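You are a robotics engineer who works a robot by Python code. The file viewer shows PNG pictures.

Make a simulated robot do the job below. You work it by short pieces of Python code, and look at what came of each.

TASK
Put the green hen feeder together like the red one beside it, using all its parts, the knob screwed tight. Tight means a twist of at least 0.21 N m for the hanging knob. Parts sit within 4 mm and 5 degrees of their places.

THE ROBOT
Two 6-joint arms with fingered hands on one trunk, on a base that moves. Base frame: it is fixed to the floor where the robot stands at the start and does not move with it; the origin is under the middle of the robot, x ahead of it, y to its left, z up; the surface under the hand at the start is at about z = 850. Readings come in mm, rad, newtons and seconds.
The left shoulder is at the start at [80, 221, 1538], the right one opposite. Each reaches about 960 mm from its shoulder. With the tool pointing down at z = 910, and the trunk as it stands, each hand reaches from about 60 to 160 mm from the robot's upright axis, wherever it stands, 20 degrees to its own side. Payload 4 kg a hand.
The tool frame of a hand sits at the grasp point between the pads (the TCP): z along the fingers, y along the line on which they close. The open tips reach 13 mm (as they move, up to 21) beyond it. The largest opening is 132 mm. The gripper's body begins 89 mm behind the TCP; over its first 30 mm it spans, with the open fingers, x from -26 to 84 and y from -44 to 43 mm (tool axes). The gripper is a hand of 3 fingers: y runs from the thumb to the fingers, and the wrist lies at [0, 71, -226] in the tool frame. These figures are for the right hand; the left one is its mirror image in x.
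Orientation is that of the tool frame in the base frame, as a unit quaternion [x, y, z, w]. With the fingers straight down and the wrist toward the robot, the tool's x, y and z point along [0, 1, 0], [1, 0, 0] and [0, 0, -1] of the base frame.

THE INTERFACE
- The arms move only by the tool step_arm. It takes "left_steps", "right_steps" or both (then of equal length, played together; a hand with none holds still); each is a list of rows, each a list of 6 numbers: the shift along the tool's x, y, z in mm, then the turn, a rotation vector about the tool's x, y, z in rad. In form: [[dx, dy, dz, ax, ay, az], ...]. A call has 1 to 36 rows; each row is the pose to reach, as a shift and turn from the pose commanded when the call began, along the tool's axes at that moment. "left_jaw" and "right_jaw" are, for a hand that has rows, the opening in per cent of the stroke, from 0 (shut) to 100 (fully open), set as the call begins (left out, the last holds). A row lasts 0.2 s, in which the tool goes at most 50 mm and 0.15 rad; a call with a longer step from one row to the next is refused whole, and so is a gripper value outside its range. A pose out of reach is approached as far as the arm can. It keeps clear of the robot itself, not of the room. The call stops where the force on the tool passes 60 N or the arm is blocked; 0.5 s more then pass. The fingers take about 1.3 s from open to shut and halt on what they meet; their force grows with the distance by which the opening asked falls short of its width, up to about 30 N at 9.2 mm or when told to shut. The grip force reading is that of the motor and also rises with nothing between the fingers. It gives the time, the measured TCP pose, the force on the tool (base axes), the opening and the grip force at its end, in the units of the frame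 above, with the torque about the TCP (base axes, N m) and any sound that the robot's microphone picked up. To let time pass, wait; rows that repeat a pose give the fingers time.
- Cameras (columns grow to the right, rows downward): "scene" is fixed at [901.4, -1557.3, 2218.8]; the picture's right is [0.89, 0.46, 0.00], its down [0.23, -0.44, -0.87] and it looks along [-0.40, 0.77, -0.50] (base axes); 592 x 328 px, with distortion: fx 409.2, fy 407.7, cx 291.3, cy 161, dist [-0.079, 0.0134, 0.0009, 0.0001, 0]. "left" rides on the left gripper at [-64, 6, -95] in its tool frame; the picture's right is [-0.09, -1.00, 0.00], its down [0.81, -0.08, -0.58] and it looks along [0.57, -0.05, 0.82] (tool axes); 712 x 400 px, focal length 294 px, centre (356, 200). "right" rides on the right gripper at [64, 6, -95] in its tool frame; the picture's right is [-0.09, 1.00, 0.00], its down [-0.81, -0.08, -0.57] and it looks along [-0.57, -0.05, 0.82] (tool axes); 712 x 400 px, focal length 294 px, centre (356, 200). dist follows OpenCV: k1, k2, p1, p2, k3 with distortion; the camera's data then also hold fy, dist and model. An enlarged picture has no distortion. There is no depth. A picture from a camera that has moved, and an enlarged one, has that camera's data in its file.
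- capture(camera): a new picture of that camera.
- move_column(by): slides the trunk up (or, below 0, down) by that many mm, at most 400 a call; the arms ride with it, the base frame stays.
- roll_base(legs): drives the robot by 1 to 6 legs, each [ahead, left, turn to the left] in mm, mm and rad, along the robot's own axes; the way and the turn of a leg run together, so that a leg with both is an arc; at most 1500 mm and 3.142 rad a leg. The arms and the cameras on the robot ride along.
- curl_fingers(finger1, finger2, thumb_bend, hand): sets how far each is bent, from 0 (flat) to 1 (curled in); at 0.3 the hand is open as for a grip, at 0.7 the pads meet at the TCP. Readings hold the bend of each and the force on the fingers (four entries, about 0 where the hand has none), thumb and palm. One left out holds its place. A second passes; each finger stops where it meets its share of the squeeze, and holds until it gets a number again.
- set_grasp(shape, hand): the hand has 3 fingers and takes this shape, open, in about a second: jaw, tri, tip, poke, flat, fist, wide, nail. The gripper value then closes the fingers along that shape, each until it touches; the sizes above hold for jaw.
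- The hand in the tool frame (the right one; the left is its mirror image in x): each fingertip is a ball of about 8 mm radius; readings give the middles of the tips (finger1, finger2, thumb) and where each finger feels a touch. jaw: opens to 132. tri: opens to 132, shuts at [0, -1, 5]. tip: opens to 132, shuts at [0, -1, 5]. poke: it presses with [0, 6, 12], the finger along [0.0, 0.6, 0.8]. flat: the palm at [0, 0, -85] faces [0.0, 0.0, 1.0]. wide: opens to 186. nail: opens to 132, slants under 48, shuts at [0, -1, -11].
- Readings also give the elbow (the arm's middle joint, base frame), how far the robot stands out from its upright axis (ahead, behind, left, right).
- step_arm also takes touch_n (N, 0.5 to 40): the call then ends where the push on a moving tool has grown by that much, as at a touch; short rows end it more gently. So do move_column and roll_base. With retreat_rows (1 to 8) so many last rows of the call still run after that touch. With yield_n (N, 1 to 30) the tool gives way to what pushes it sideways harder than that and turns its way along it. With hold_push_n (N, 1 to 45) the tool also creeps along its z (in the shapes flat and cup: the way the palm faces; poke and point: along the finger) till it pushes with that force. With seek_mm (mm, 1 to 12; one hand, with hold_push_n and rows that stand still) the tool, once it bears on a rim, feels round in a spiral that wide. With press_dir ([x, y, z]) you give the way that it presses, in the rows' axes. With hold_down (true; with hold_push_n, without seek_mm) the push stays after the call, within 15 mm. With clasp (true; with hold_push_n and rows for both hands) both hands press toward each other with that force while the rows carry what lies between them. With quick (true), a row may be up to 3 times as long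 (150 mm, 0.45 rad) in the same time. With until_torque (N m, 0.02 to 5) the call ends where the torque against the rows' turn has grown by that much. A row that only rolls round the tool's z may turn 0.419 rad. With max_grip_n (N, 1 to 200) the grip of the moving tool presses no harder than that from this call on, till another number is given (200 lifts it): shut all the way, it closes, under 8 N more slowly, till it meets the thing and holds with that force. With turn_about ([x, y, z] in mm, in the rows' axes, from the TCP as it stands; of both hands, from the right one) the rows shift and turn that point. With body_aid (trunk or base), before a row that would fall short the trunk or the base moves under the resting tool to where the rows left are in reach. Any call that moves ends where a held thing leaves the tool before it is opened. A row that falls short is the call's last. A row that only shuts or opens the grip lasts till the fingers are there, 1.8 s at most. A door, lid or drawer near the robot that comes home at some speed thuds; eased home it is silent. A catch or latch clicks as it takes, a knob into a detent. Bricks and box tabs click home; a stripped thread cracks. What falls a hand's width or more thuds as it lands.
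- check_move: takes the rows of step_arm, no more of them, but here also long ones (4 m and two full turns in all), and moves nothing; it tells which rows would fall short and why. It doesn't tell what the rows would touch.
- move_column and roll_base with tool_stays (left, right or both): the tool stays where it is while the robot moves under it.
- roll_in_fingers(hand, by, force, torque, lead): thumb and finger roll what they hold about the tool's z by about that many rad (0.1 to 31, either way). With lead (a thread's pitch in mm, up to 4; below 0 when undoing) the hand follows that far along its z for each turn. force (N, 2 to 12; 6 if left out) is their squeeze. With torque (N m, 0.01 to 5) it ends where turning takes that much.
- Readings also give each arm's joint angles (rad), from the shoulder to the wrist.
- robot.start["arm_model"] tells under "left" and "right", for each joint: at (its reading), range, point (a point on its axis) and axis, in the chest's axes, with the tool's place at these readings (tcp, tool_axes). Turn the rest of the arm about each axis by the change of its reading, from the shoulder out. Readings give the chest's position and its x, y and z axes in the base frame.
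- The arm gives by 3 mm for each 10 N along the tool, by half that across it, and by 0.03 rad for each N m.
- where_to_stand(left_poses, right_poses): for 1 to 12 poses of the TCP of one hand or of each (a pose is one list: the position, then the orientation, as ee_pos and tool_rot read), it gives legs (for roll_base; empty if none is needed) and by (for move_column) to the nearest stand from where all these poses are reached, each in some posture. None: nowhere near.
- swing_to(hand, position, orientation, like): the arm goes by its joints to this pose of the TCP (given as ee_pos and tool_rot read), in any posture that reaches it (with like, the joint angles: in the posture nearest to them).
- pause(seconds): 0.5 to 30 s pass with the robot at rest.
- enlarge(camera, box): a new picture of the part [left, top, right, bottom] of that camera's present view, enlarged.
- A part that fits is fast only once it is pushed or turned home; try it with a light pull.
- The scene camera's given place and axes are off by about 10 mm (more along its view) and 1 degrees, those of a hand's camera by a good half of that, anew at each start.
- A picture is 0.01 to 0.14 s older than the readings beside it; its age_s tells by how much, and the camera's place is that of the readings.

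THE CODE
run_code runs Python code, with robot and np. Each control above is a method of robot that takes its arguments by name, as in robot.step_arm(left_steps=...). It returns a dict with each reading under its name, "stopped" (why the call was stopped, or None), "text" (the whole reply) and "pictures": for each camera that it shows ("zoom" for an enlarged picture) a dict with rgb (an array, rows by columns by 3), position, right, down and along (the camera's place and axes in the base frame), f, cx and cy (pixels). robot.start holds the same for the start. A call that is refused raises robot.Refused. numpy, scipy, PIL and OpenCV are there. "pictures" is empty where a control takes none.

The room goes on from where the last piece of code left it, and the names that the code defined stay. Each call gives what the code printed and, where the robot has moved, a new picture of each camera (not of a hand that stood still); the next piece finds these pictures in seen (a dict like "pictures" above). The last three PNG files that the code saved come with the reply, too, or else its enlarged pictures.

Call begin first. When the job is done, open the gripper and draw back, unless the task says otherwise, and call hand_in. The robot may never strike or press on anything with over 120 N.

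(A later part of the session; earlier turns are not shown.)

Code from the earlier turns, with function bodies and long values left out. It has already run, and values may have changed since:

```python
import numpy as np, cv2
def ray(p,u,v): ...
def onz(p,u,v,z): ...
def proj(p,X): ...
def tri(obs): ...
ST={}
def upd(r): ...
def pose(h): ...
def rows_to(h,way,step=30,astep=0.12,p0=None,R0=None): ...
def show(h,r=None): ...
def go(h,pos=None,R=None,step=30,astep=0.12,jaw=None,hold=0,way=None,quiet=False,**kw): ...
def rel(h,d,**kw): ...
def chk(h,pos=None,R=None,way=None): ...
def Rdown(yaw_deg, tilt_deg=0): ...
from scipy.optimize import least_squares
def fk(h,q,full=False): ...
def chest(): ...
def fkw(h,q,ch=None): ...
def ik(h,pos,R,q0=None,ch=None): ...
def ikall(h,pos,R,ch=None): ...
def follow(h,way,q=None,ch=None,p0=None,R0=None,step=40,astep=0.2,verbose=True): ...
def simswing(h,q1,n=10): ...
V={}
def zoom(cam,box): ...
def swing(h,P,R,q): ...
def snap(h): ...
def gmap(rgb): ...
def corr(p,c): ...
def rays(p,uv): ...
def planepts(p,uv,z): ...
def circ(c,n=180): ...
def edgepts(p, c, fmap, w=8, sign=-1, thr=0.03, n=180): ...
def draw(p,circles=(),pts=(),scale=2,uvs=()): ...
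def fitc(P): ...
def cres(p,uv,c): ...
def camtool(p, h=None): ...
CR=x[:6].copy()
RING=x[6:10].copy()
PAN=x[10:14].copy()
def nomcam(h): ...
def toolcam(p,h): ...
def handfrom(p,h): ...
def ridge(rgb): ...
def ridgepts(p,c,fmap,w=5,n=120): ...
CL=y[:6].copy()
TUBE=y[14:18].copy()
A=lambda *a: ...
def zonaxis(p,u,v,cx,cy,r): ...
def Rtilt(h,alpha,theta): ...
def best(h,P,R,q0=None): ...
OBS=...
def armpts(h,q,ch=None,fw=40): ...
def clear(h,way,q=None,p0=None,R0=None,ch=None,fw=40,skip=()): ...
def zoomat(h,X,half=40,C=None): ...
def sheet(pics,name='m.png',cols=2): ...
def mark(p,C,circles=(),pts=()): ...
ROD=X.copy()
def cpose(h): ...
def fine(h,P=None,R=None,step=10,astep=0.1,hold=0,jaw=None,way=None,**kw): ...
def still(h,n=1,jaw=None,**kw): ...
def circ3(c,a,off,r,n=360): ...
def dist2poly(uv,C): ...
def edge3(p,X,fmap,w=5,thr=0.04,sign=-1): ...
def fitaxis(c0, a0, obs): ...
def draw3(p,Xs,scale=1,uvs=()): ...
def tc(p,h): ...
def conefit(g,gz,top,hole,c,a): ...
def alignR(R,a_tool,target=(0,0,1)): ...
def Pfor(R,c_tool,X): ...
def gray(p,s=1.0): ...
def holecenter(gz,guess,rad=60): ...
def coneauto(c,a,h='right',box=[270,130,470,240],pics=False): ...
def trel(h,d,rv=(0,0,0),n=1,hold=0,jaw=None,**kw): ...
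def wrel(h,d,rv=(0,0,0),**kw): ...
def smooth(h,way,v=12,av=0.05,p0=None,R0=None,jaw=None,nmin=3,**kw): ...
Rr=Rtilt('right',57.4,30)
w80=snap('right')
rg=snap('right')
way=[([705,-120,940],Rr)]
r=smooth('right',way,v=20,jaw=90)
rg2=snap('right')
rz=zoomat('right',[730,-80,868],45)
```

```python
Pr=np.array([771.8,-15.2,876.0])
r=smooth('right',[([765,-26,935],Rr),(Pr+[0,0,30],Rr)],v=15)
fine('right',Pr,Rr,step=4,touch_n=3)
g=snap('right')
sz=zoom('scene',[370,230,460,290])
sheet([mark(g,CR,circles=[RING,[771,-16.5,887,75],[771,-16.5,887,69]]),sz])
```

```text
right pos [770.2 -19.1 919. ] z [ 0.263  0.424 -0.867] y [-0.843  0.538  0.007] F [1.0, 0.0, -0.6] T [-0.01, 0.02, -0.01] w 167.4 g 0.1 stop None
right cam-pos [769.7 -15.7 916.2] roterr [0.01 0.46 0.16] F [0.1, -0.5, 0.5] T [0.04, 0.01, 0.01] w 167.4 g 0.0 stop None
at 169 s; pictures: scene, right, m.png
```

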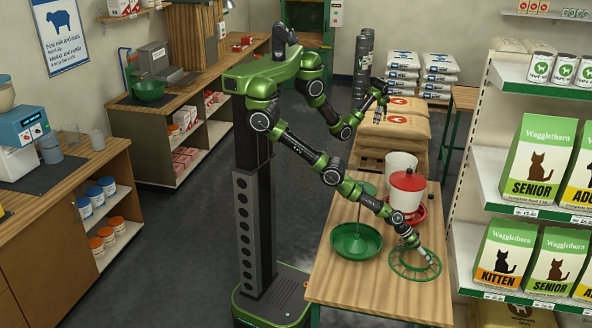

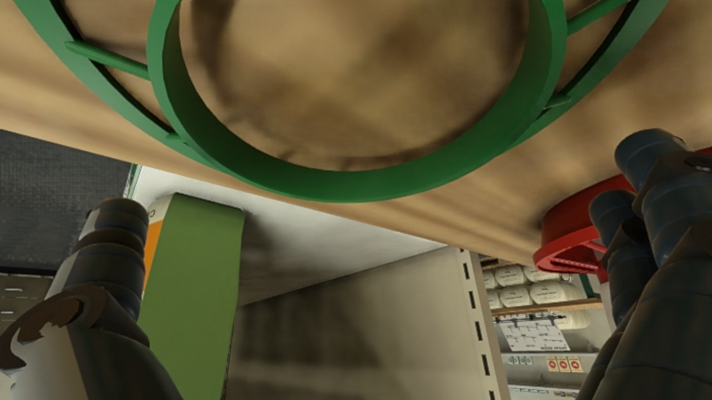

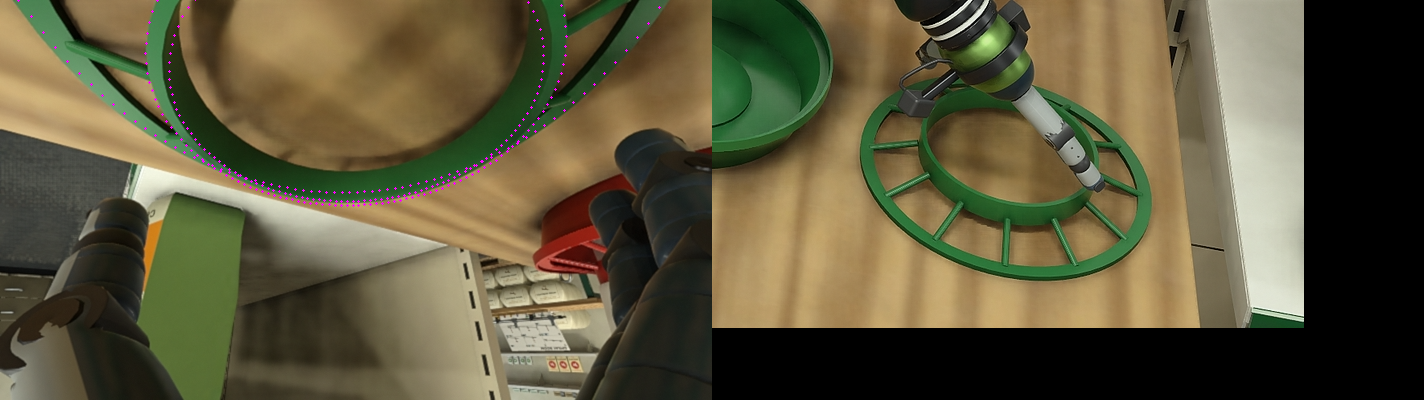

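```python
print(ST['right_joint angles'],ST['chest position'],ST['trunk travel left (down, up)'])
chk('right',Pr,Rr)
c0,C0=chest()
for dz in (0,-40,-70,-100):
    ch=(c0+[0,0,dz],C0)
    print(dz,[ (q.round(2).tolist(),round(e,1),round(m,2)) for q,e,m in (ik('right',P,Rr,[-0.3,0.3,0,1.2,-0.4,-0.8,-2],ch) for P in (Pr,[482,-40,1190]))])
```

```text
[-0.248, 0.834, 0.0, 0.237, -0.691, -0.323, -1.555] [4.4, 2.4, 1535.1] [-789.0, 51.0]
right hand would fall short: row 1 (row 1: the arm is stretched; short by 41.0 mm and 0.017 rad; the last pose is in reach with the trunk moved by -150.0 mm; with body_aid the robot looks for a place from which the rows are in reach)
right fingertips at the last pose, as now bent (base frame): [[684.0, 22.0, 876.0], [696.0, 39.0, 888.0], [845.0, -68.0, 883.0]]
0 [([-0.26, 0.79, 0.0, 0.21, -1.04, -0.27, -1.19], np.float64(29.3), 0.18), ([-0.41, 0.02, 0.0, 2.36, -0.32, -1.59, -2.11], np.float64(0.0), 0.2)]
-40 [([-0.25, 0.84, 0.0, 0.21, -0.79, -0.31, -1.45], np.float64(6.5), 0.18), ([-0.41, 0.12, 0.0, 2.41, -0.33, -1.73, -2.16], np.float64(0.0), 0.15)]
-70 [([-0.25, 0.72, 0.0, 0.55, -0.46, -0.49, -1.8], np.float64(0.0), 0.51), ([-0.41, 0.19, 0.0, 2.44, -0.34, -1.83, -2.19], np.float64(0.0), 0.13)]
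-100 [([-0.25, 0.66, 0.0, 0.75, -0.37, -0.62, -1.91], np.float64(0.0), 0.72), ([-0.41, 0.28, 0.0, 2.46, -0.35, -1.92, -2.23], np.float64(0.0), 0.08)]
at 169 s; pictures: scene
```

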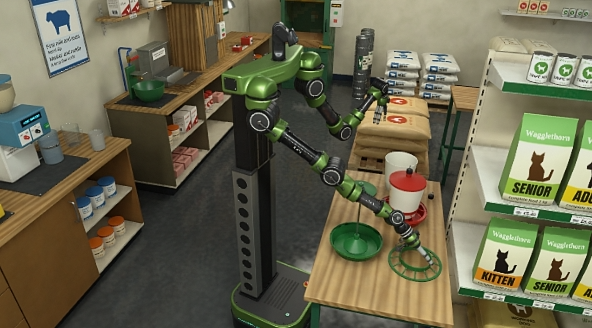

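```python
r=wrel('right',[0,0,110],n=6);show('right',r)
```

```text
right pos [ 766.2  -18.6 1029.9] z [ 0.26   0.422 -0.868] y [-0.843  0.537  0.008] F [-1.1, 0.5, -0.4] T [-0.01, 0.0, -0.01] w 167.4 g 0.0 stop None
at 171 s; pictures: scene, right
```

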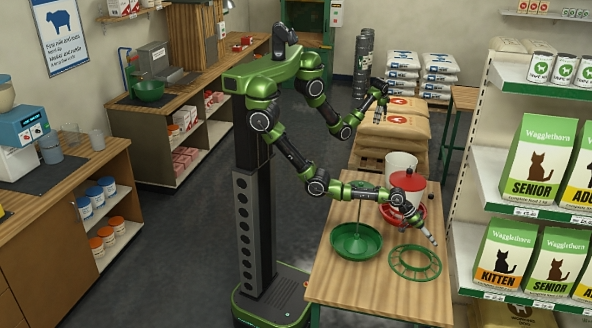

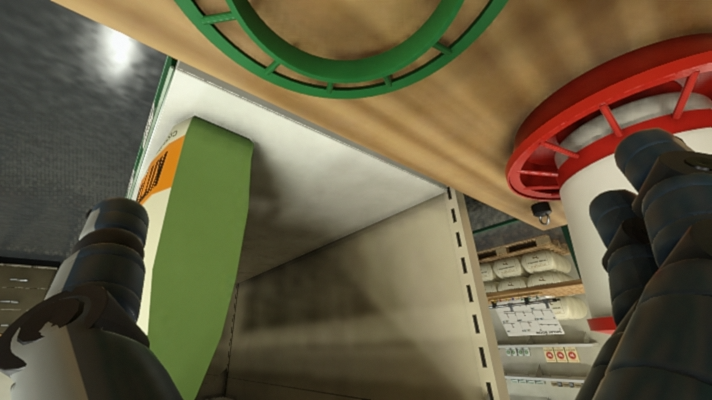

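```python
c0,C0=chest();ch=(c0+[0,0,-75],C0);p0,R0=pose('right')
clear('right',[(Pr,Rr)],p0=p0+[0,0,-75],R0=R0,ch=ch,fw=90)
r=upd(robot.move_column(by=-75));show('right',r);show('left')
fine('right',Pr+[0,0,25],Rr,step=12)
fine('right',Pr,Rr,step=4,touch_n=3)
g=snap('right')
sz=zoom('scene',[370,230,460,290])
sheet([mark(g,CR,circles=[RING,[771,-16.5,887,75],[771,-16.5,887,69]]),sz]);print(ST['right_joint angles'])
```

```text
q [-0.25  0.71  0.    0.58 -0.45 -0.51 -1.82] margin 0.54 err 0.0 {'rod': 22, 'pan': 52, 'table': 36, 'ring': 16}
right pos [766.6 -18.1 954.1] z [ 0.263  0.424 -0.867] y [-0.843  0.538  0.007] F [-0.8, 0.1, 0.7] T [0.0, 0.03, -0.05] w 167.4 g 0.0 stop None
left pos [ 340.3  719.  1144.8] z [ 0.     0.008 -1.   ] y [-0.084 -0.996 -0.008] F [0.2, -0.1, -0.1] T [0.03, 0.01, 0.0] w 131.2 g 0.0 stop None
right cam-pos [770.3 -14.8 902.6] roterr [0.21 0.06 0.12] F [0.2, 0.6, 0.9] T [0.03, -0.04, 0.03] w 167.4 g 0.1 stop None
right cam-pos [772.8 -16.3 874.5] roterr [-0.23 -0.04  0.25] F [0.2, 0.8, 0.5] T [0.05, -0.01, -0.01] w 167.4 g 0.1 stop None
[-0.25, 0.684, 0.0, 0.634, -0.424, -0.527, -1.854]
at 176 s; pictures: scene, right, left, m.png
```

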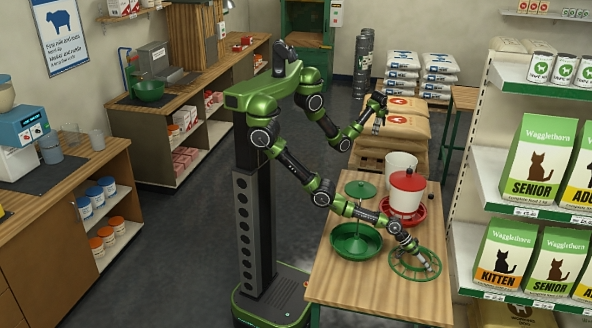

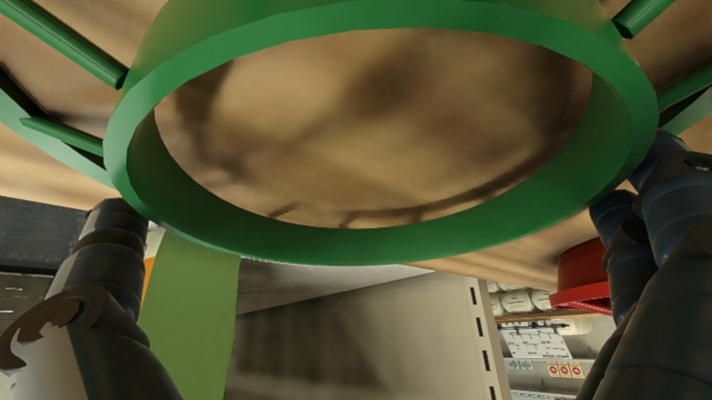

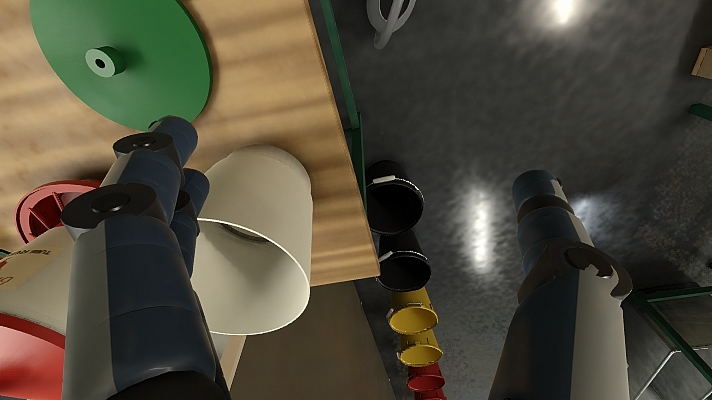

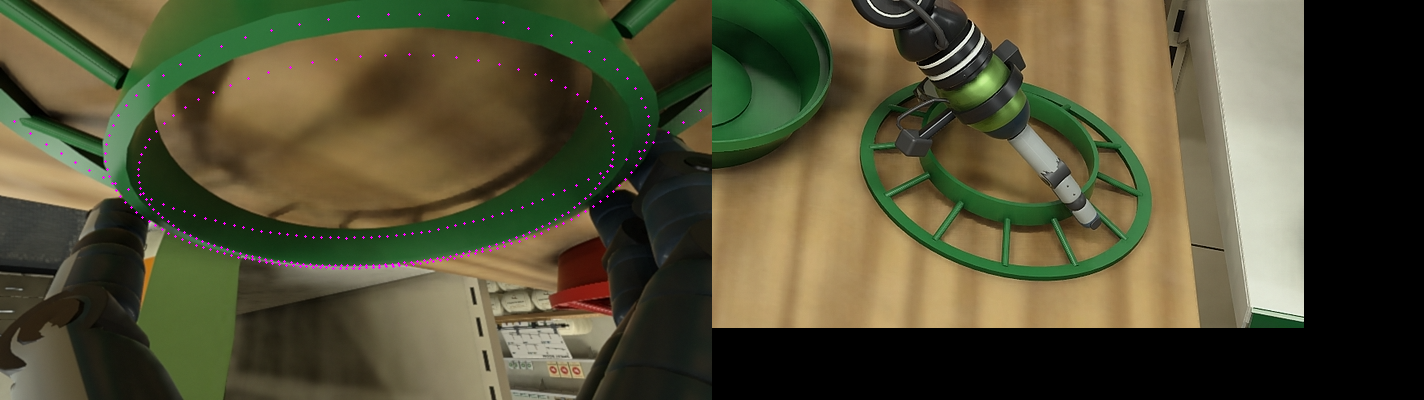

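```python
T=tc(g,'right');up=Rr.inv().apply([0,0,1])
outer=A([104,150],[125,92],[180,48],[250,18],[560,22],[620,55],[657,105],[640,165],[560,222],[450,255],[350,265],[250,258],[160,225])
inner=A([127,160],[150,107],[230,58],[400,27],[520,40],[600,80],[633,130],[600,180])
innerb=A([155,112],[180,170],[260,215],[350,228],[450,214],[540,175],[590,105])
def f(x):
    c=x[:3];a=up
    return np.r_[dist2poly(outer,proj(T,circ3(c,a,0,75))),dist2poly(inner,proj(T,circ3(c,a,0,x[3]))),dist2poly(innerb,proj(T,circ3(c,a,-x[4],x[3])))]
s=least_squares(f,np.r_[up*10,69,22],loss='soft_l1');print(s.x,np.abs(s.fun).mean(),'above TCP',s.x[:3]@up,'toward cam',s.x[:3]@np.cross([0,1,0],-up))
cR=s.x[:3];RI=s.x[3];HC=s.x[4]
sheet([draw3(T,[circ3(cR,up,0,75),circ3(cR,up,0,RI),circ3(cR,up,-HC,RI)])],cols=1)
```

```text
[ -3.116   1.921 -11.276  70.858  20.987] 1.5967765018696645 above TCP 11.323895615074385 toward cam 2.9392833000414185
at 176 s; pictures: m.png
```

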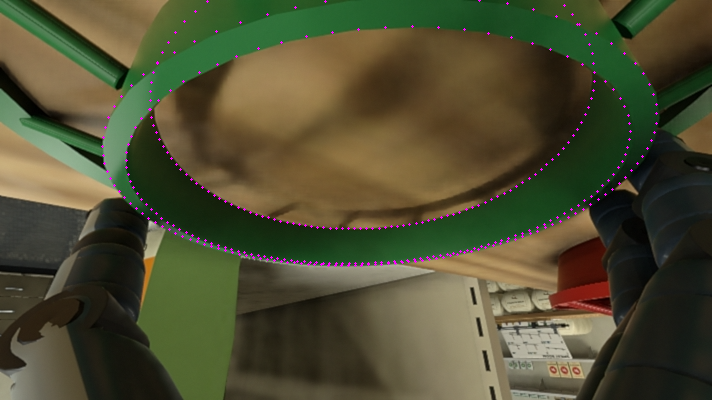

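```python
trel('right',[0.8,1.8,0],hold=1)
still('right',3,jaw=83)
still('right',4,jaw=76)
print(ST.get('right_touch'))
def ringauto(c,a,pics=False):
    g=snap('right');T=tc(g,'right');G=gmap(g['rgb']);G2=gray(g,0.7)
    for w in(12,6,3):
        e1=edge3(T,circ3(c,a,0,RI,120),G,w=w,thr=0.06,sign=1);e1=e1[(e1[:,1]<90)&(e1[:,0]>175)&(e1[:,0]<580)]
        e2=edge3(T,circ3(c,a,-HC,RI,120),G,w=w,thr=0.06,sign=1);e2=e2[(e2[:,1]>120)&(e2[:,0]>165)&(e2[:,0]<580)]
        e3=edge3(T,circ3(c,a,0,75,160),G,w=w,thr=0.06,sign=-1);e3=e3[(e3[:,1]>60)]
        c,a,m=fitaxis(c,a,[(T,e1,0,RI,1),(T,e2,-HC,RI,1),(T,e3,0,75,1)])
    ph,Rh=handfrom(g,'right')
    print('t',ST['t'],'c',c.round(2),'a',a.round(3),'world',(ph+Rh.apply(c)).round(1),Rh.apply(a).round(3),round(m,2),ST['right_gripper_width'],ST['right_finger forces'])
    if pics: sheet([draw3(T,[circ3(c,a,0,75),circ3(c,a,0,RI),circ3(c,a,-HC,RI),circ3(c,a,-33,125)],uvs=[e1,e2,e3])],cols=1)
    return c,a
c,a=ringauto(cR-[0.8,1.8,0],up)
wrel('right',[0,0,8],n=3,hold=3);print(ST['right_mean force'])
c,a=ringauto(c,a);upd(robot.pause(seconds=3));c,a=ringauto(c,a,True)
```

```text
right F [-0.2, -0.5, 1.8] T [-0.06, -0.04, 0.04] w 155.6 g 4.6 ff [2.5, 2.3, 0.1, 0.0, 5.1, 0.0] tips [[11.9, 85.1, -1.6], [-11.6, 83.9, -1.5], [0.2, -85.5, -2.1]] None
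right F [0.4, -0.1, 3.5] T [-0.07, -0.04, 0.05] w 157.3 g 30.4 ff [15.2, 13.9, 0.0, 0.0, 29.3, 0.0] tips [[11.8, 82.9, -0.5], [-11.7, 83.6, -1.3], [-0.4, -82.8, -0.8]] None
[[9.6, 76.2, -9.1], [-10.8, 76.8, -6.1], [0.6, -73.7, -11.8]]
t 178.8 c [-4.49  1.64 -9.58] a [-0.5   -0.001 -0.866] world [768.5 -15.3 885.6] [-0.005  0.006  1.   ] 0.41 157.3 [15.2, 13.9, 0.0, 0.0, 29.3, 0.0]
[0.14, -0.16, -0.53]
t 180.1 c [-4.34  1.69 -9.43] a [-0.503 -0.002 -0.864] world [768.4 -14.5 892.9] [0.003 0.006 1.   ] 0.41 157.3 [15.1, 14.4, 0.0, 0.0, 28.4, 0.0]
t 183.1 c [-4.33  1.69 -9.44] a [-0.503 -0.002 -0.864] world [768.5 -14.6 892.9] [0.002 0.007 1.   ] 0.47 157.3 [15.0, 14.5, 0.0, 0.0, 28.5, 0.0]
at 183 s; pictures: scene, right, m.png
```

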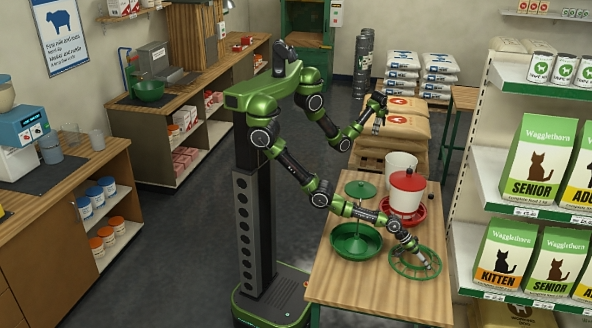

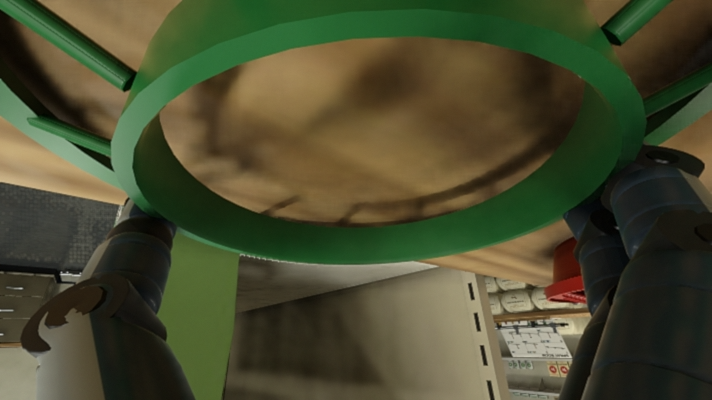

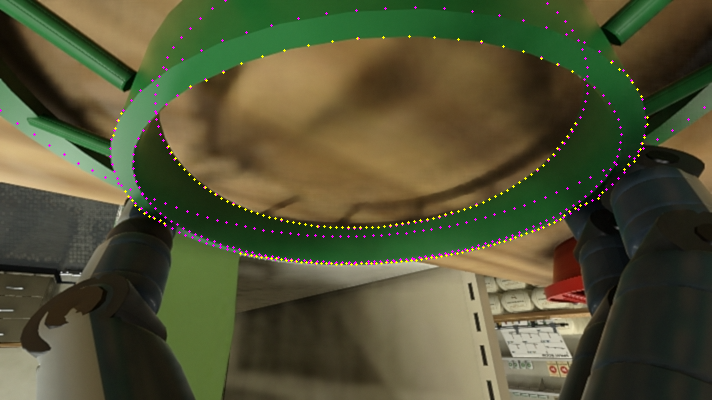

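```python
R=pose('right')[1].inv()
seq=[[0,-20,5],[0,-40,10],[0,-40,30],[0,-40,10],[20,-40,10],[0,-40,10],[0,-20,5],[0,-40,5],[0,-20,5],[0,0,0]]
for i in range(2):
    rows=[[float(x) for x in np.r_[R.apply(d),0,0,0]] for d in seq]
    r=upd(robot.step_arm(right_steps=rows));print(r['stopped'])
    c,a=ringauto(c,a)
way=[([765,-20,1195],Rr),([484,-38,1195],Rr),([484,-38,910],Rr)]
clear('right',way,fw=80);chk('right',way=way)
```

```text
None
t 185.7 c [-4.28  1.53 -9.37] a [-0.506 -0.003 -0.863] world [768.3 -15.2 891.8] [0.006 0.01  1.   ] 0.42 157.7 [15.2, 14.5, 0.0, 0.1, 28.7, 0.0]
None
t 188.3 c [-4.28  1.39 -9.22] a [-0.507 -0.003 -0.862] world [770.5 -15.5 892.8] [0.005 0.01  1.   ] 0.35 157.7 [15.0, 14.7, 0.0, 0.0, 28.5, 0.0]
q [-0.41 -0.19  0.    1.93 -0.4  -0.98 -1.87] margin 0.13 err 0.0 {'rod': 15, 'pan': 25, 'table': 70, 'ring': 52}
every row is in reach
right fingertips at the last pose, as now bent (base frame): [[408.0, -2.0, 903.0], [419.0, 16.0, 914.0], [553.0, -83.0, 909.0]]
at 188 s; pictures: scene
```

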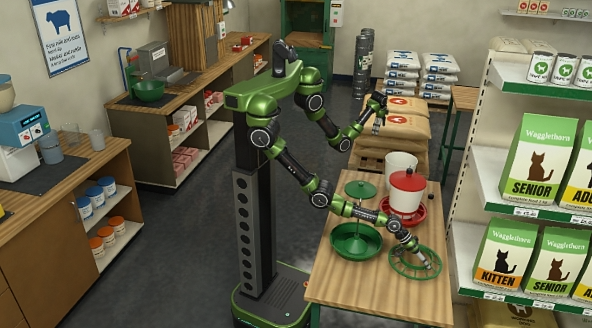

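```python
Rr2=alignR(pose('right')[1],a)
r=smooth('right',[([765,-20,1050],Rr2)],v=14);c,a=ringauto(c,a)
if not r['stopped'] and c[2]<-7:
    r=smooth('right',[([750,-22,1188],Rr2)],v=14)
    if not r['stopped']:
        r=smooth('right',[(Pfor(Rr2,c,[482,-39,1198]),Rr2)],v=14)
g=snap('right');print(ST['right_gripper_width'],ST['right_finger forces'],ST.get('right_touch'))
T=tc(g,'right')
sheet([draw3(T,[circ3(c,a,0,75),circ3(c,a,0,RI),circ3(c,a,-HC,RI)]),mark(g,CR,pts=[ROD])])
```

```text
right pos [ 763.8  -20.4 1048.9] z [ 0.274  0.424 -0.863] y [-0.843  0.538 -0.004] F [0.2, -0.8, -0.8] T [0.01, 0.01, -0.02] w 157.6 g 29.5 stop None
t 191.6 c [-4.27  1.32 -9.11] a [-0.505 -0.002 -0.863] world [ 762.   -19.5 1057.9] [-0.001  0.001  1.   ] 0.57 157.6 [14.9, 14.7, 0.0, 0.1, 28.3, 0.1]
right pos [ 748.8  -21.2 1188.2] z [ 0.274  0.424 -0.863] y [-0.843  0.538 -0.004] F [0.6, 0.3, -0.7] T [-0.03, 0.02, 0.02] w 157.2 g 29.9 stop None
right pos [ 483.4  -40.7 1186.7] z [ 0.272  0.429 -0.861] y [-0.847  0.532 -0.003] F [0.8, 0.0, -0.8] T [0.01, -0.01, -0.01] w 157.2 g 30.4 stop None
157.2 [14.9, 15.0, 0.1, 0.1, 28.4, 0.1] [[10.6, 75.6, -7.5], [-10.4, 76.9, -5.1], [1.1, -74.1, -11.1]]
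at 199 s; pictures: scene, right, m.png
```

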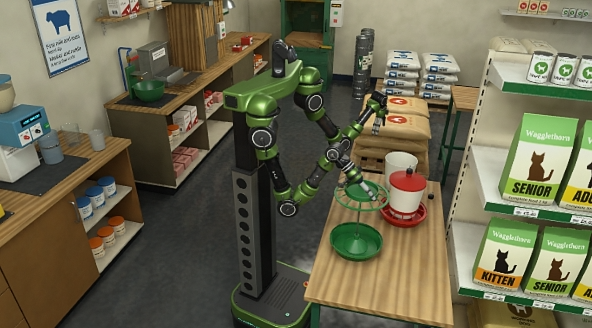

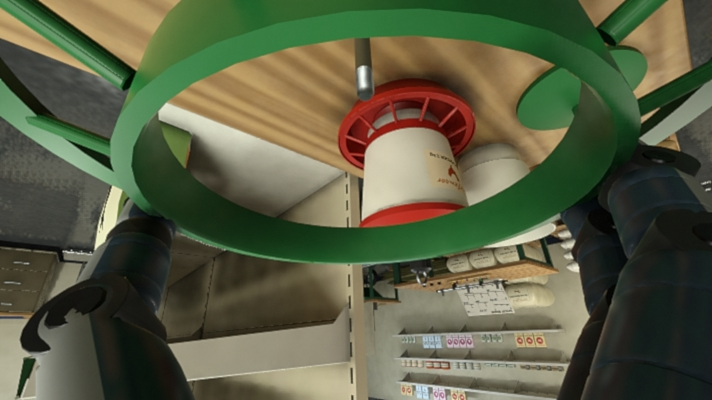

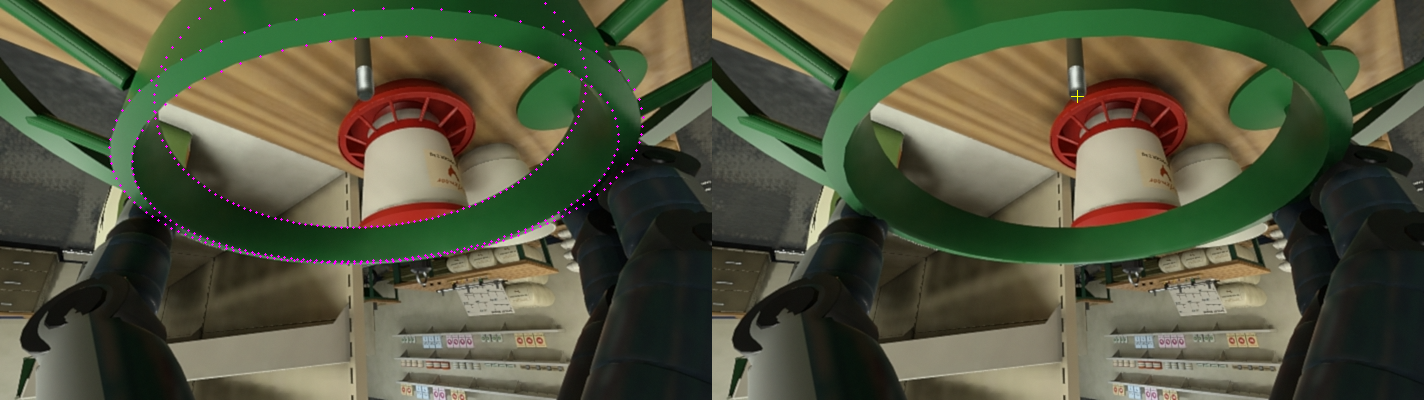

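```python
r=wrel('right',[0,0,-130],n=26,touch_n=3);show('right',r)
if not r['stopped']:
    r=wrel('right',[-0.5,-0.5,-128],n=26,touch_n=3);show('right',r)
g=snap('right');print(ST['right_gripper_width'],ST['right_finger forces'],ST.get('right_touch'))
T=tc(g,'right');ph,Rh=handfrom(g,'right');print(ph+Rh.apply(c),Rh.apply(a))
sz=zoom('scene',[322,212,392,268])
sheet([draw3(T,[circ3(c,a,0,75),circ3(c,a,0,RI),np.array([c+a*t for t in np.arange(0,60,2.)])]),sz])
```

```text
right pos [ 483.4  -42.6 1057.5] z [ 0.272  0.429 -0.861] y [-0.847  0.532 -0.003] F [-0.5, 0.1, -0.7] T [-0.02, -0.02, 0.0] w 157.2 g 30.1 stop None
right pos [483.5 -42.  930. ] z [ 0.272  0.429 -0.861] y [-0.847  0.532 -0.003] F [-0.2, 0.3, -1.1] T [0.0, 0.0, 0.0] w 157.2 g 29.7 stop None
157.2 [14.3, 15.4, 0.1, 0.0, 28.2, 0.0] [[9.8, 75.9, -8.4], [-10.7, 76.6, -5.4], [0.7, -74.1, -10.4]]
[481.211 -40.472 938.374] [-0.001  0.     1.   ]
at 211 s; pictures: scene, right, m.png
```

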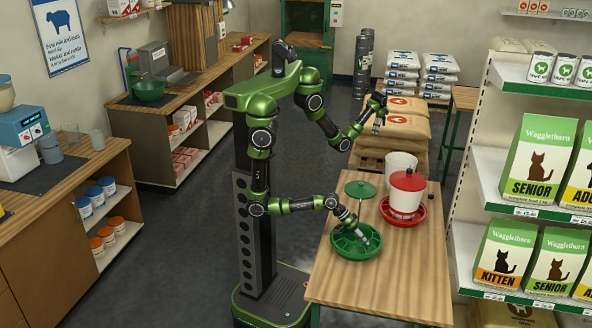

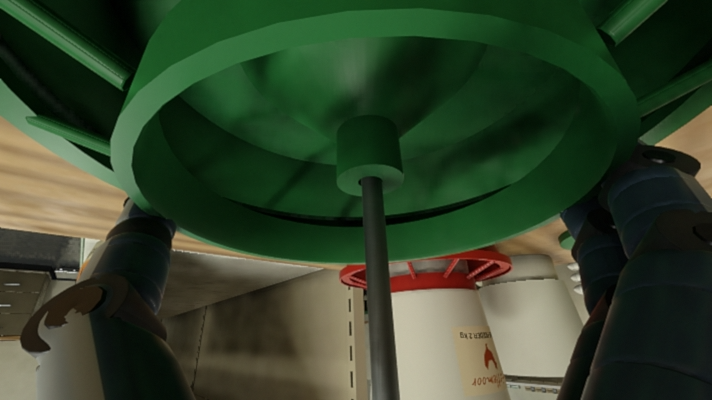

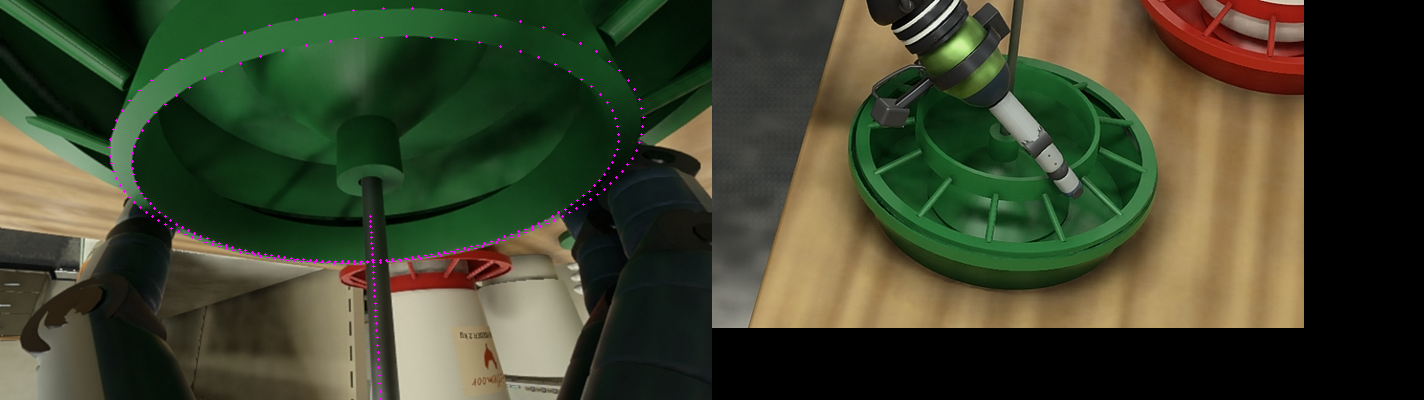

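```python
gz=zoom('right',[290,105,450,205]);T2=tc(gz,'right');up=Rh.inv().apply([0,0,1])
G2=gray(g,0.7)
c2,a2=c.copy(),a.copy()
for w in(6,3,2):
    e1=edge3(T,circ3(c2,a2,0,RI,160),G2,w=w,thr=0.03,sign=1);e1=e1[(e1[:,1]<110)]
    e0=edge3(T,circ3(c2,a2,0,75,160),G2,w=w,thr=0.03,sign=-1);e0=e0[(e0[:,1]<90)]
    e3=edge3(T,circ3(c2,a2,0,75,160),gmap(g['rgb']),w=w,thr=0.06,sign=-1);e3=e3[(e3[:,1]>130)]
    c2,a2,m=fitaxis(c2,a2,[(T,e1,0,RI,1),(T,e0,0,75,1),(T,e3,0,75,1)])
print(c2,a2,m)
sheet([draw3(T,[circ3(c2,a2,0,75),circ3(c2,a2,0,RI)],uvs=[e0,e1,e3]),gz])
```

```text
[-4.27   0.998 -8.708] [-0.506  0.003 -0.863] 0.5698755413143805
at 211 s; pictures: m.png
```

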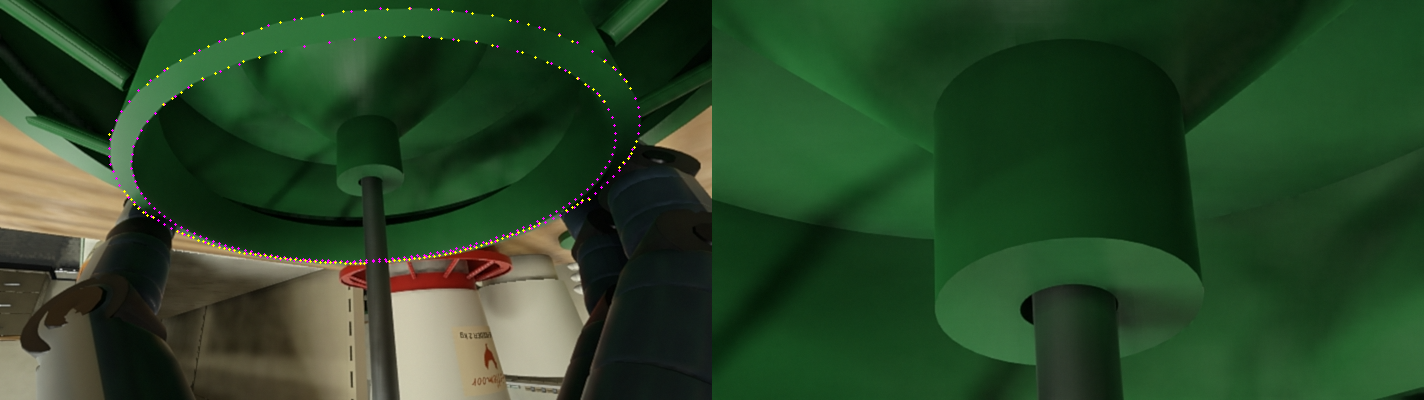

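```python
top=A([223,313],[260,264],[358,237],[455,255],[491,293],[455,337],[410,357],[323,365],[260,350])
s=least_squares(lambda x:dist2poly(top,proj(T2,circ3(x,up,0,13))),c2-14*up);b=s.x;print(b,np.abs(s.fun).mean(),'world',ph+Rh.apply(b))
# rod sits ~0.65 mm to image-right within the hole
rodp=b+[0,0.65,0]
off=rodp-(c2+a2*((rodp-c2)@up)/(a2@up))
print('offset tool',off,'world',Rh.apply(off),'world rod',ph+Rh.apply(rodp))
```

```text
[1.774 2.032 5.065] 0.8647512294049053 world [481.676 -38.47  923.081]
offset tool [-1.515  1.728  0.881] world [-0.533  2.403  0.   ] world rod [481.125 -38.125 923.079]
at 211 s; pictures: none, as the robot has not moved
```

```python
trel('right',off,hold=1)
r=wrel('right',[0,0,-26],n=18,touch_n=2.5);show('right',r)
still('right',3);print(ST['right_mean force'])
g=snap('right');ph,Rh=handfrom(g,'right');print('collar top',ph+Rh.apply(c2))
sz=zoom('scene',[322,212,392,268])
```

```text
STOP stopped in row 6 (right hand): the force on the tool changed by as much as was asked; the commanded pose now lies on the row's line, as far along as the tool got None
right pos [483.9 -38.4 925.3] z [ 0.27   0.429 -0.862] y [-0.847  0.531 -0.   ] F [-0.3, 0.2, 0.1] T [0.06, 0.04, 0.0] w 157.2 g 30.1 stop stopped in row 6 (right hand): the force on the tool changed by as much as was asked; the commanded pose now lies on the row's line, as far along as the tool got
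right F [0.5, 1.1, 0.6] T [0.08, 0.02, 0.03] w 157.1 g 29.8 ff [14.1, 15.6, 0.0, 0.1, 27.9, 0.0] tips [[11.6, 82.0, -0.9], [-11.4, 81.6, 0.0], [-0.7, -83.7, -0.8]] None
[0.16, -0.05, 0.02]
collar top [481.621 -36.851 933.874]
at 214 s; pictures: scene, right, 273_zoom.png
```

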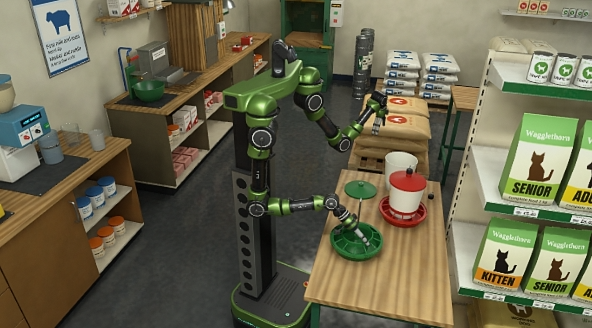

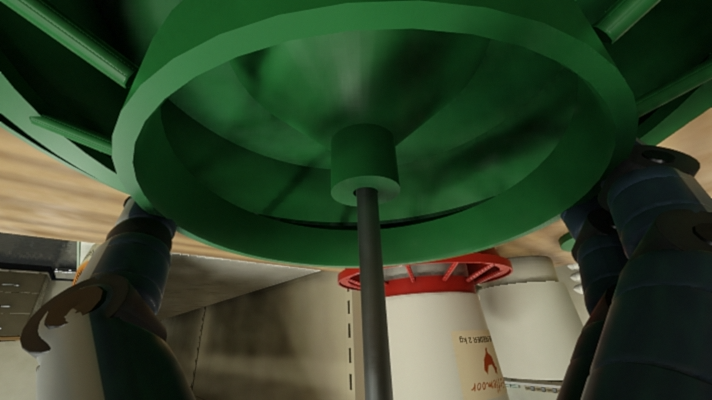

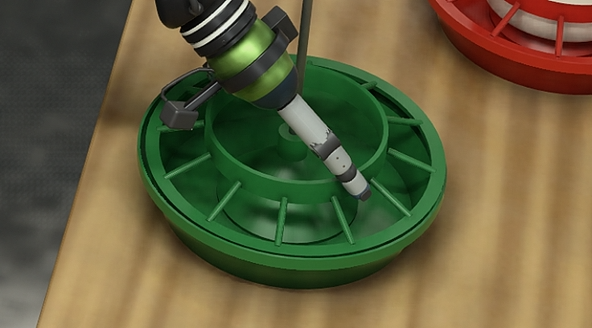

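```python
wrel('right',[0,0,3]);wrel('right',[-0.3,-2.0,0],hold=2);print(ST['right_mean force'],ST['right_ft_torque'])
r=wrel('right',[0,0,-18],n=16,touch_n=2.0);show('right',r)
still('right',3);print(ST['right_mean force'])
g=snap('right');ph,Rh=handfrom(g,'right');print('collar top',ph+Rh.apply(c2))
sz=zoom('scene',[322,212,392,268])
```

```text
[-0.27, 0.16, -0.48] [0.03, 0.01, 0.02]
STOP stopped in row 10 (right hand): the force on the tool changed by as much as was asked; the commanded pose now lies on the row's line, as far along as the tool got None
right pos [484.1 -41.9 923.5] z [ 0.28   0.425 -0.861] y [-0.849  0.529 -0.014] F [0.2, -0.8, 6.5] T [-0.17, -0.19, 0.11] w 135.2 g 30.5 stop stopped in row 10 (right hand): the force on the tool changed by as much as was asked; the commanded pose now lies on the row's line, as far along as the tool got
right F [-0.1, -0.1, 7.2] T [-0.15, -0.17, 0.07] w 129.8 g 11.3 ff [16.2, 17.0, 0.1, 0.1, 33.5, 0.0] tips [[11.8, 77.0, 1.7], [-12.1, 76.6, 1.9], [-0.1, -79.0, -0.2]] None
[0.14, 0.1, 7.34]
collar top [482.466 -39.254 931.176]
at 219 s; pictures: scene, right, 280_zoom.png
```

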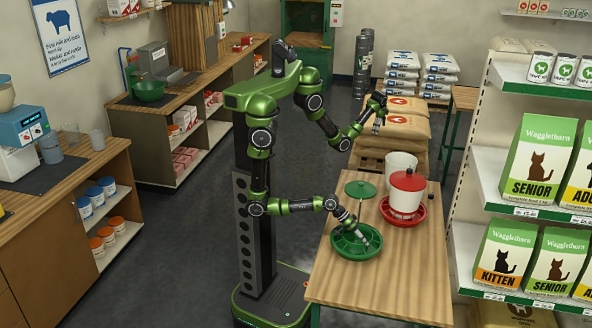

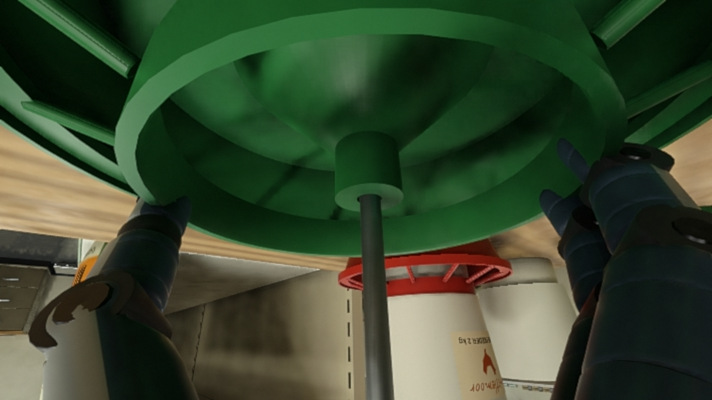

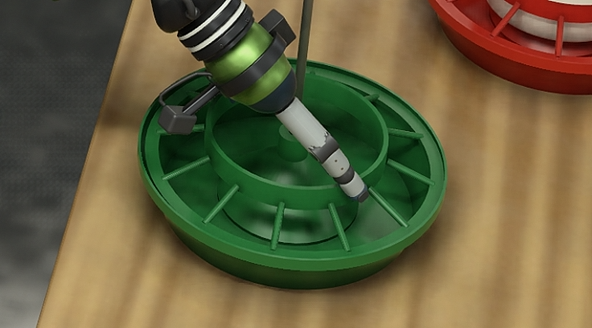

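```python
still('right',4,jaw=95);print(ST['right_mean force'])
r=trel('right',[0,0,-50],n=8,touch_n=4);show('right',r)
r=trel('right',[10,0,-110],n=8);show('right',r)
g=snap('right')
sz=zoom('scene',[322,212,392,268]);sz2=zoom('scene',[368,180,438,236])
```

```text
right F [0.6, 0.4, 0.1] T [0.0, 0.01, 0.02] w 177.0 g 0.1 ff [0.1, 0.1, 0.0, 0.0, 0.0, 0.1] tips [[11.3, 95.1, -9.2], [-12.7, 96.6, -8.7], [-0.6, -98.3, -11.5]] None
[-0.19, 0.09, 0.98]
right pos [469.3 -63.4 961.8] z [ 0.274  0.435 -0.858] y [-0.85   0.527 -0.004] F [0.2, 0.3, 0.3] T [-0.02, -0.02, 0.0] w 177.0 g 0.1 stop None
right pos [ 435.7 -117.1 1051.3] z [ 0.274  0.435 -0.858] y [-0.85   0.527 -0.004] F [-0.1, 0.2, 0.0] T [-0.01, 0.01, -0.01] w 177.1 g 0.1 stop None
at 226 s; pictures: scene, right, 286_zoom.png, 287_zoom.png
```

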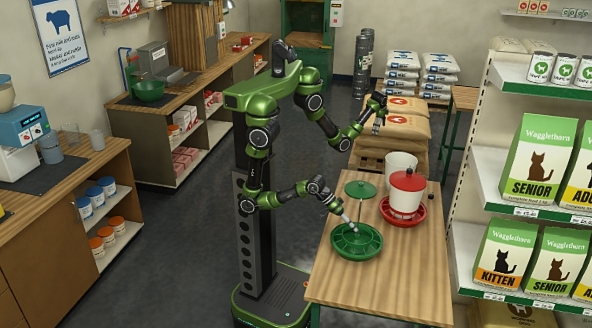

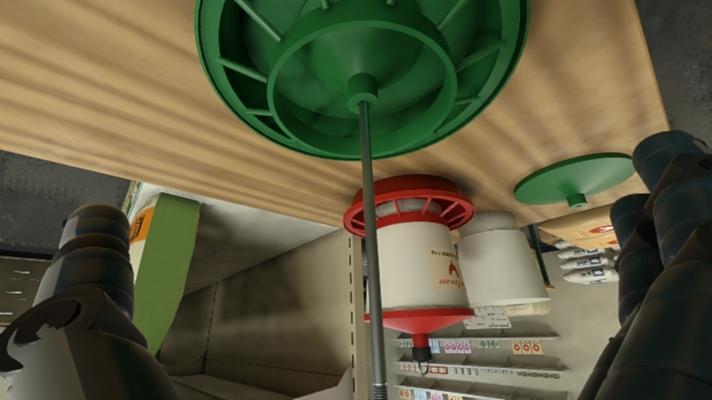

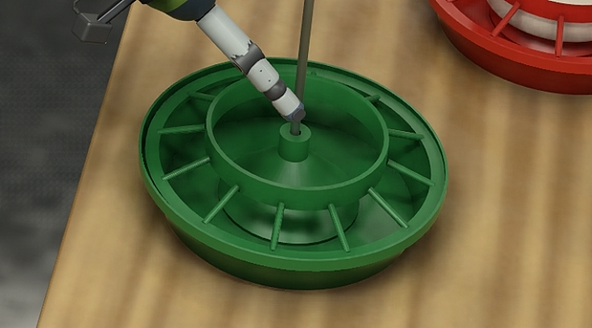

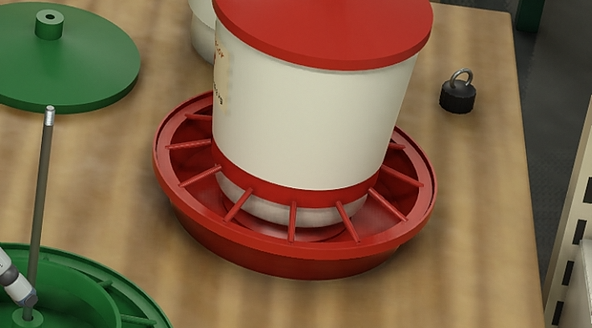

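```python
way=[([470,-190,1120],Rdown(160)),([520,-170,1130],Rdown(165))]
clear('right',way,fw=90)
r=smooth('right',way,v=20)
g=snap('right');z1=zoomat('right',[481,-40,900],125)
z2=zoomat('right',[360,-60,895],40);z3=zoomat('right',[600,-20,895],40)
sheet([g,z1,z2,z3])
```

```text
q [-0.18  0.28  0.    2.19 -0.29 -1.81 -2.86] margin 0.14 err 0.0 {}
right pos [ 518.5 -169.6 1130.7] z [-0.    -0.003 -1.   ] y [-0.965  0.261 -0.   ] F [-0.8, -1.1, 0.3] T [0.03, 0.01, -0.02] w 177.1 g 0.2 stop None
at 230 s; pictures: scene, right, m.png
```

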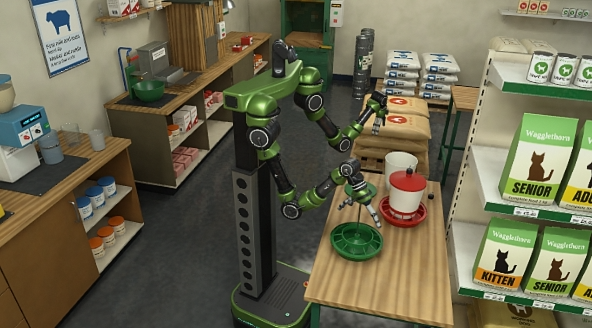

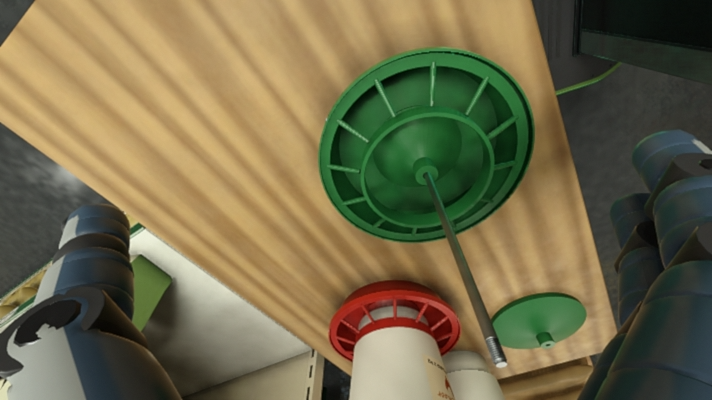

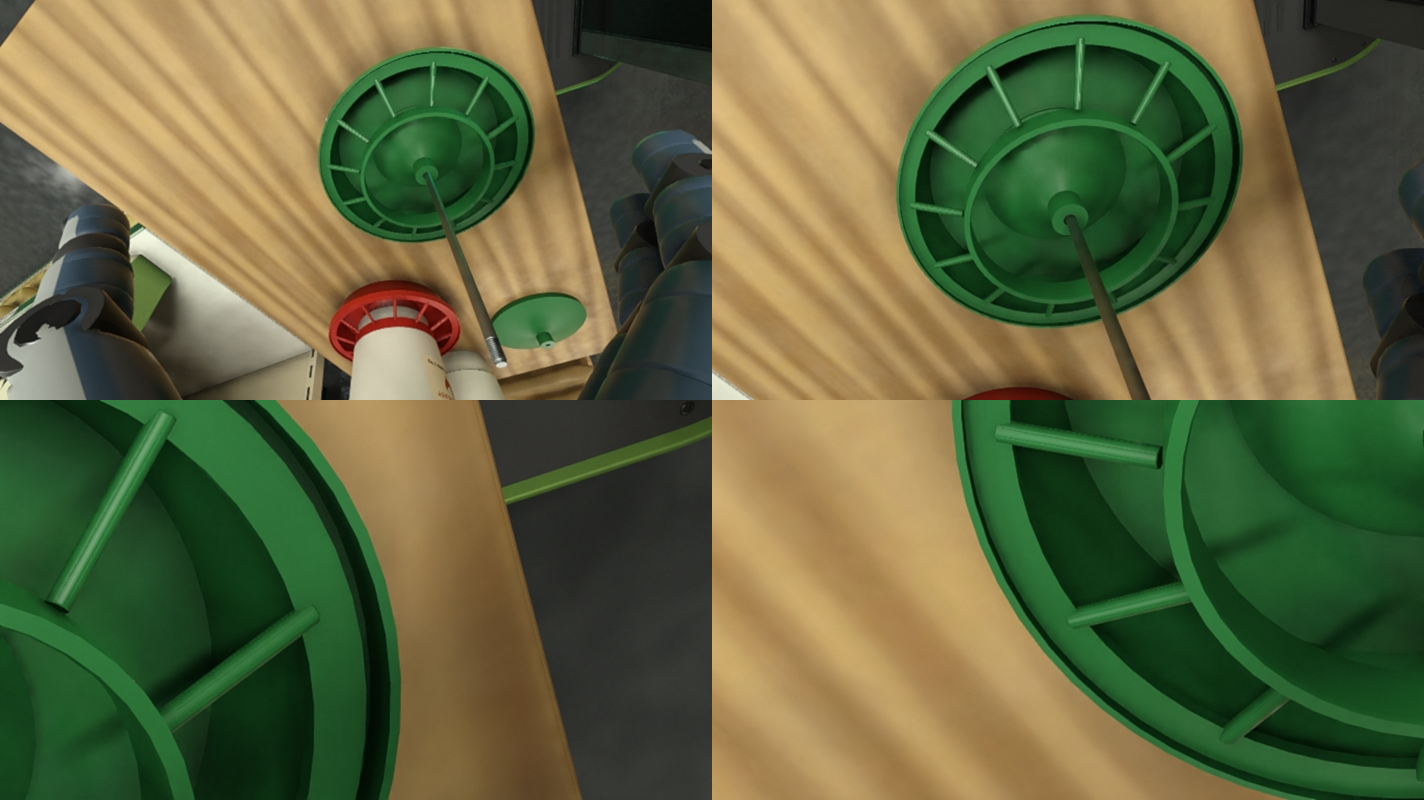

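```python
Z1=corr(z1,CR);G2=gray(z1,0.8);cc,aa=np.array([483.,-40,925]),np.array([0,0,1.])
for w in(5,3,2):
    e1=edge3(Z1,circ3(cc,aa,0,RI,120),G2,w=w,thr=0.03,sign=1);e0=edge3(Z1,circ3(cc,aa,0,75,120),G2,w=w,thr=0.03,sign=-1)
    e3=edge3(Z1,circ3(cc,aa,-31,112.5,120),G2,w=w,thr=0.03,sign=1)
    cc,aa,m=fitaxis(cc,aa,[(Z1,e1,0,RI,1),(Z1,e0,0,75,1),(Z1,e3,-31,112.5,1)])
print('collar',cc,aa,m)
ep=edgepts(Z1,PAN,gmap(z1['rgb']),w=5,thr=0.08);print('pan',np.round(fitc(planepts(Z1,ep,PAN[2])),1), 'boss',onz(Z1,358,219,923.5))
t1=corr(V['tube1'],CR)
print('foot bottom',zonaxis(t1,350,27,TUBE[0],TUBE[1],68),'shoulder',zonaxis(t1,350,92,TUBE[0],TUBE[1],76))
for uv in((253,80),(449,80),(238,125),(463,125),(186,380),(495,372)):print(uv,zonaxis(t1,*uv,TUBE[0],TUBE[1],1))
r3=corr(V['red3'],CL);print('red collar top',zonaxis(r3,385,215,630.7,313.2,75),'bottom',zonaxis(r3,375,178,630.7,313.2,75))
sheet([draw3(Z1,[circ3(cc,aa,0,75),circ3(cc,aa,0,RI),circ3(cc,aa,-31,112.5)])],cols=1)
```

```text
collar [485.832 -41.253 932.43 ] [-0.004 -0.001  1.   ] 0.23440770401540179
pan [483.4 -37.1 130.9] boss [484.204 -38.878 923.5  ]
foot bottom [np.float64(851.5095077822297), np.float64(787.9562501114947)] shoulder [np.float64(899.0769051841623), np.float64(844.4275820248843)]
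(253, 80) ('miss', np.float64(867.4157662719088), np.float64(69.43575967982886))
(449, 80) ('miss', np.float64(865.3645668353952), np.float64(71.54250437359362))
(238, 125) ('miss', np.float64(900.6476740173636), np.float64(76.19732243078595))
(463, 125) ('miss', np.float64(899.8795719413607), np.float64(80.18689758285286))
(186, 380) ('miss', np.float64(1050.6740275793868), np.float64(89.15015811912745))
(495, 372) ('miss', np.float64(1052.4573040777977), np.float64(92.31728106050042))
red collar top [np.float64(919.0850558472034), np.float64(804.190086243028)] bottom [np.float64(898.6851824478103), np.float64(775.4071102559708)]
at 230 s; pictures: m.png
```

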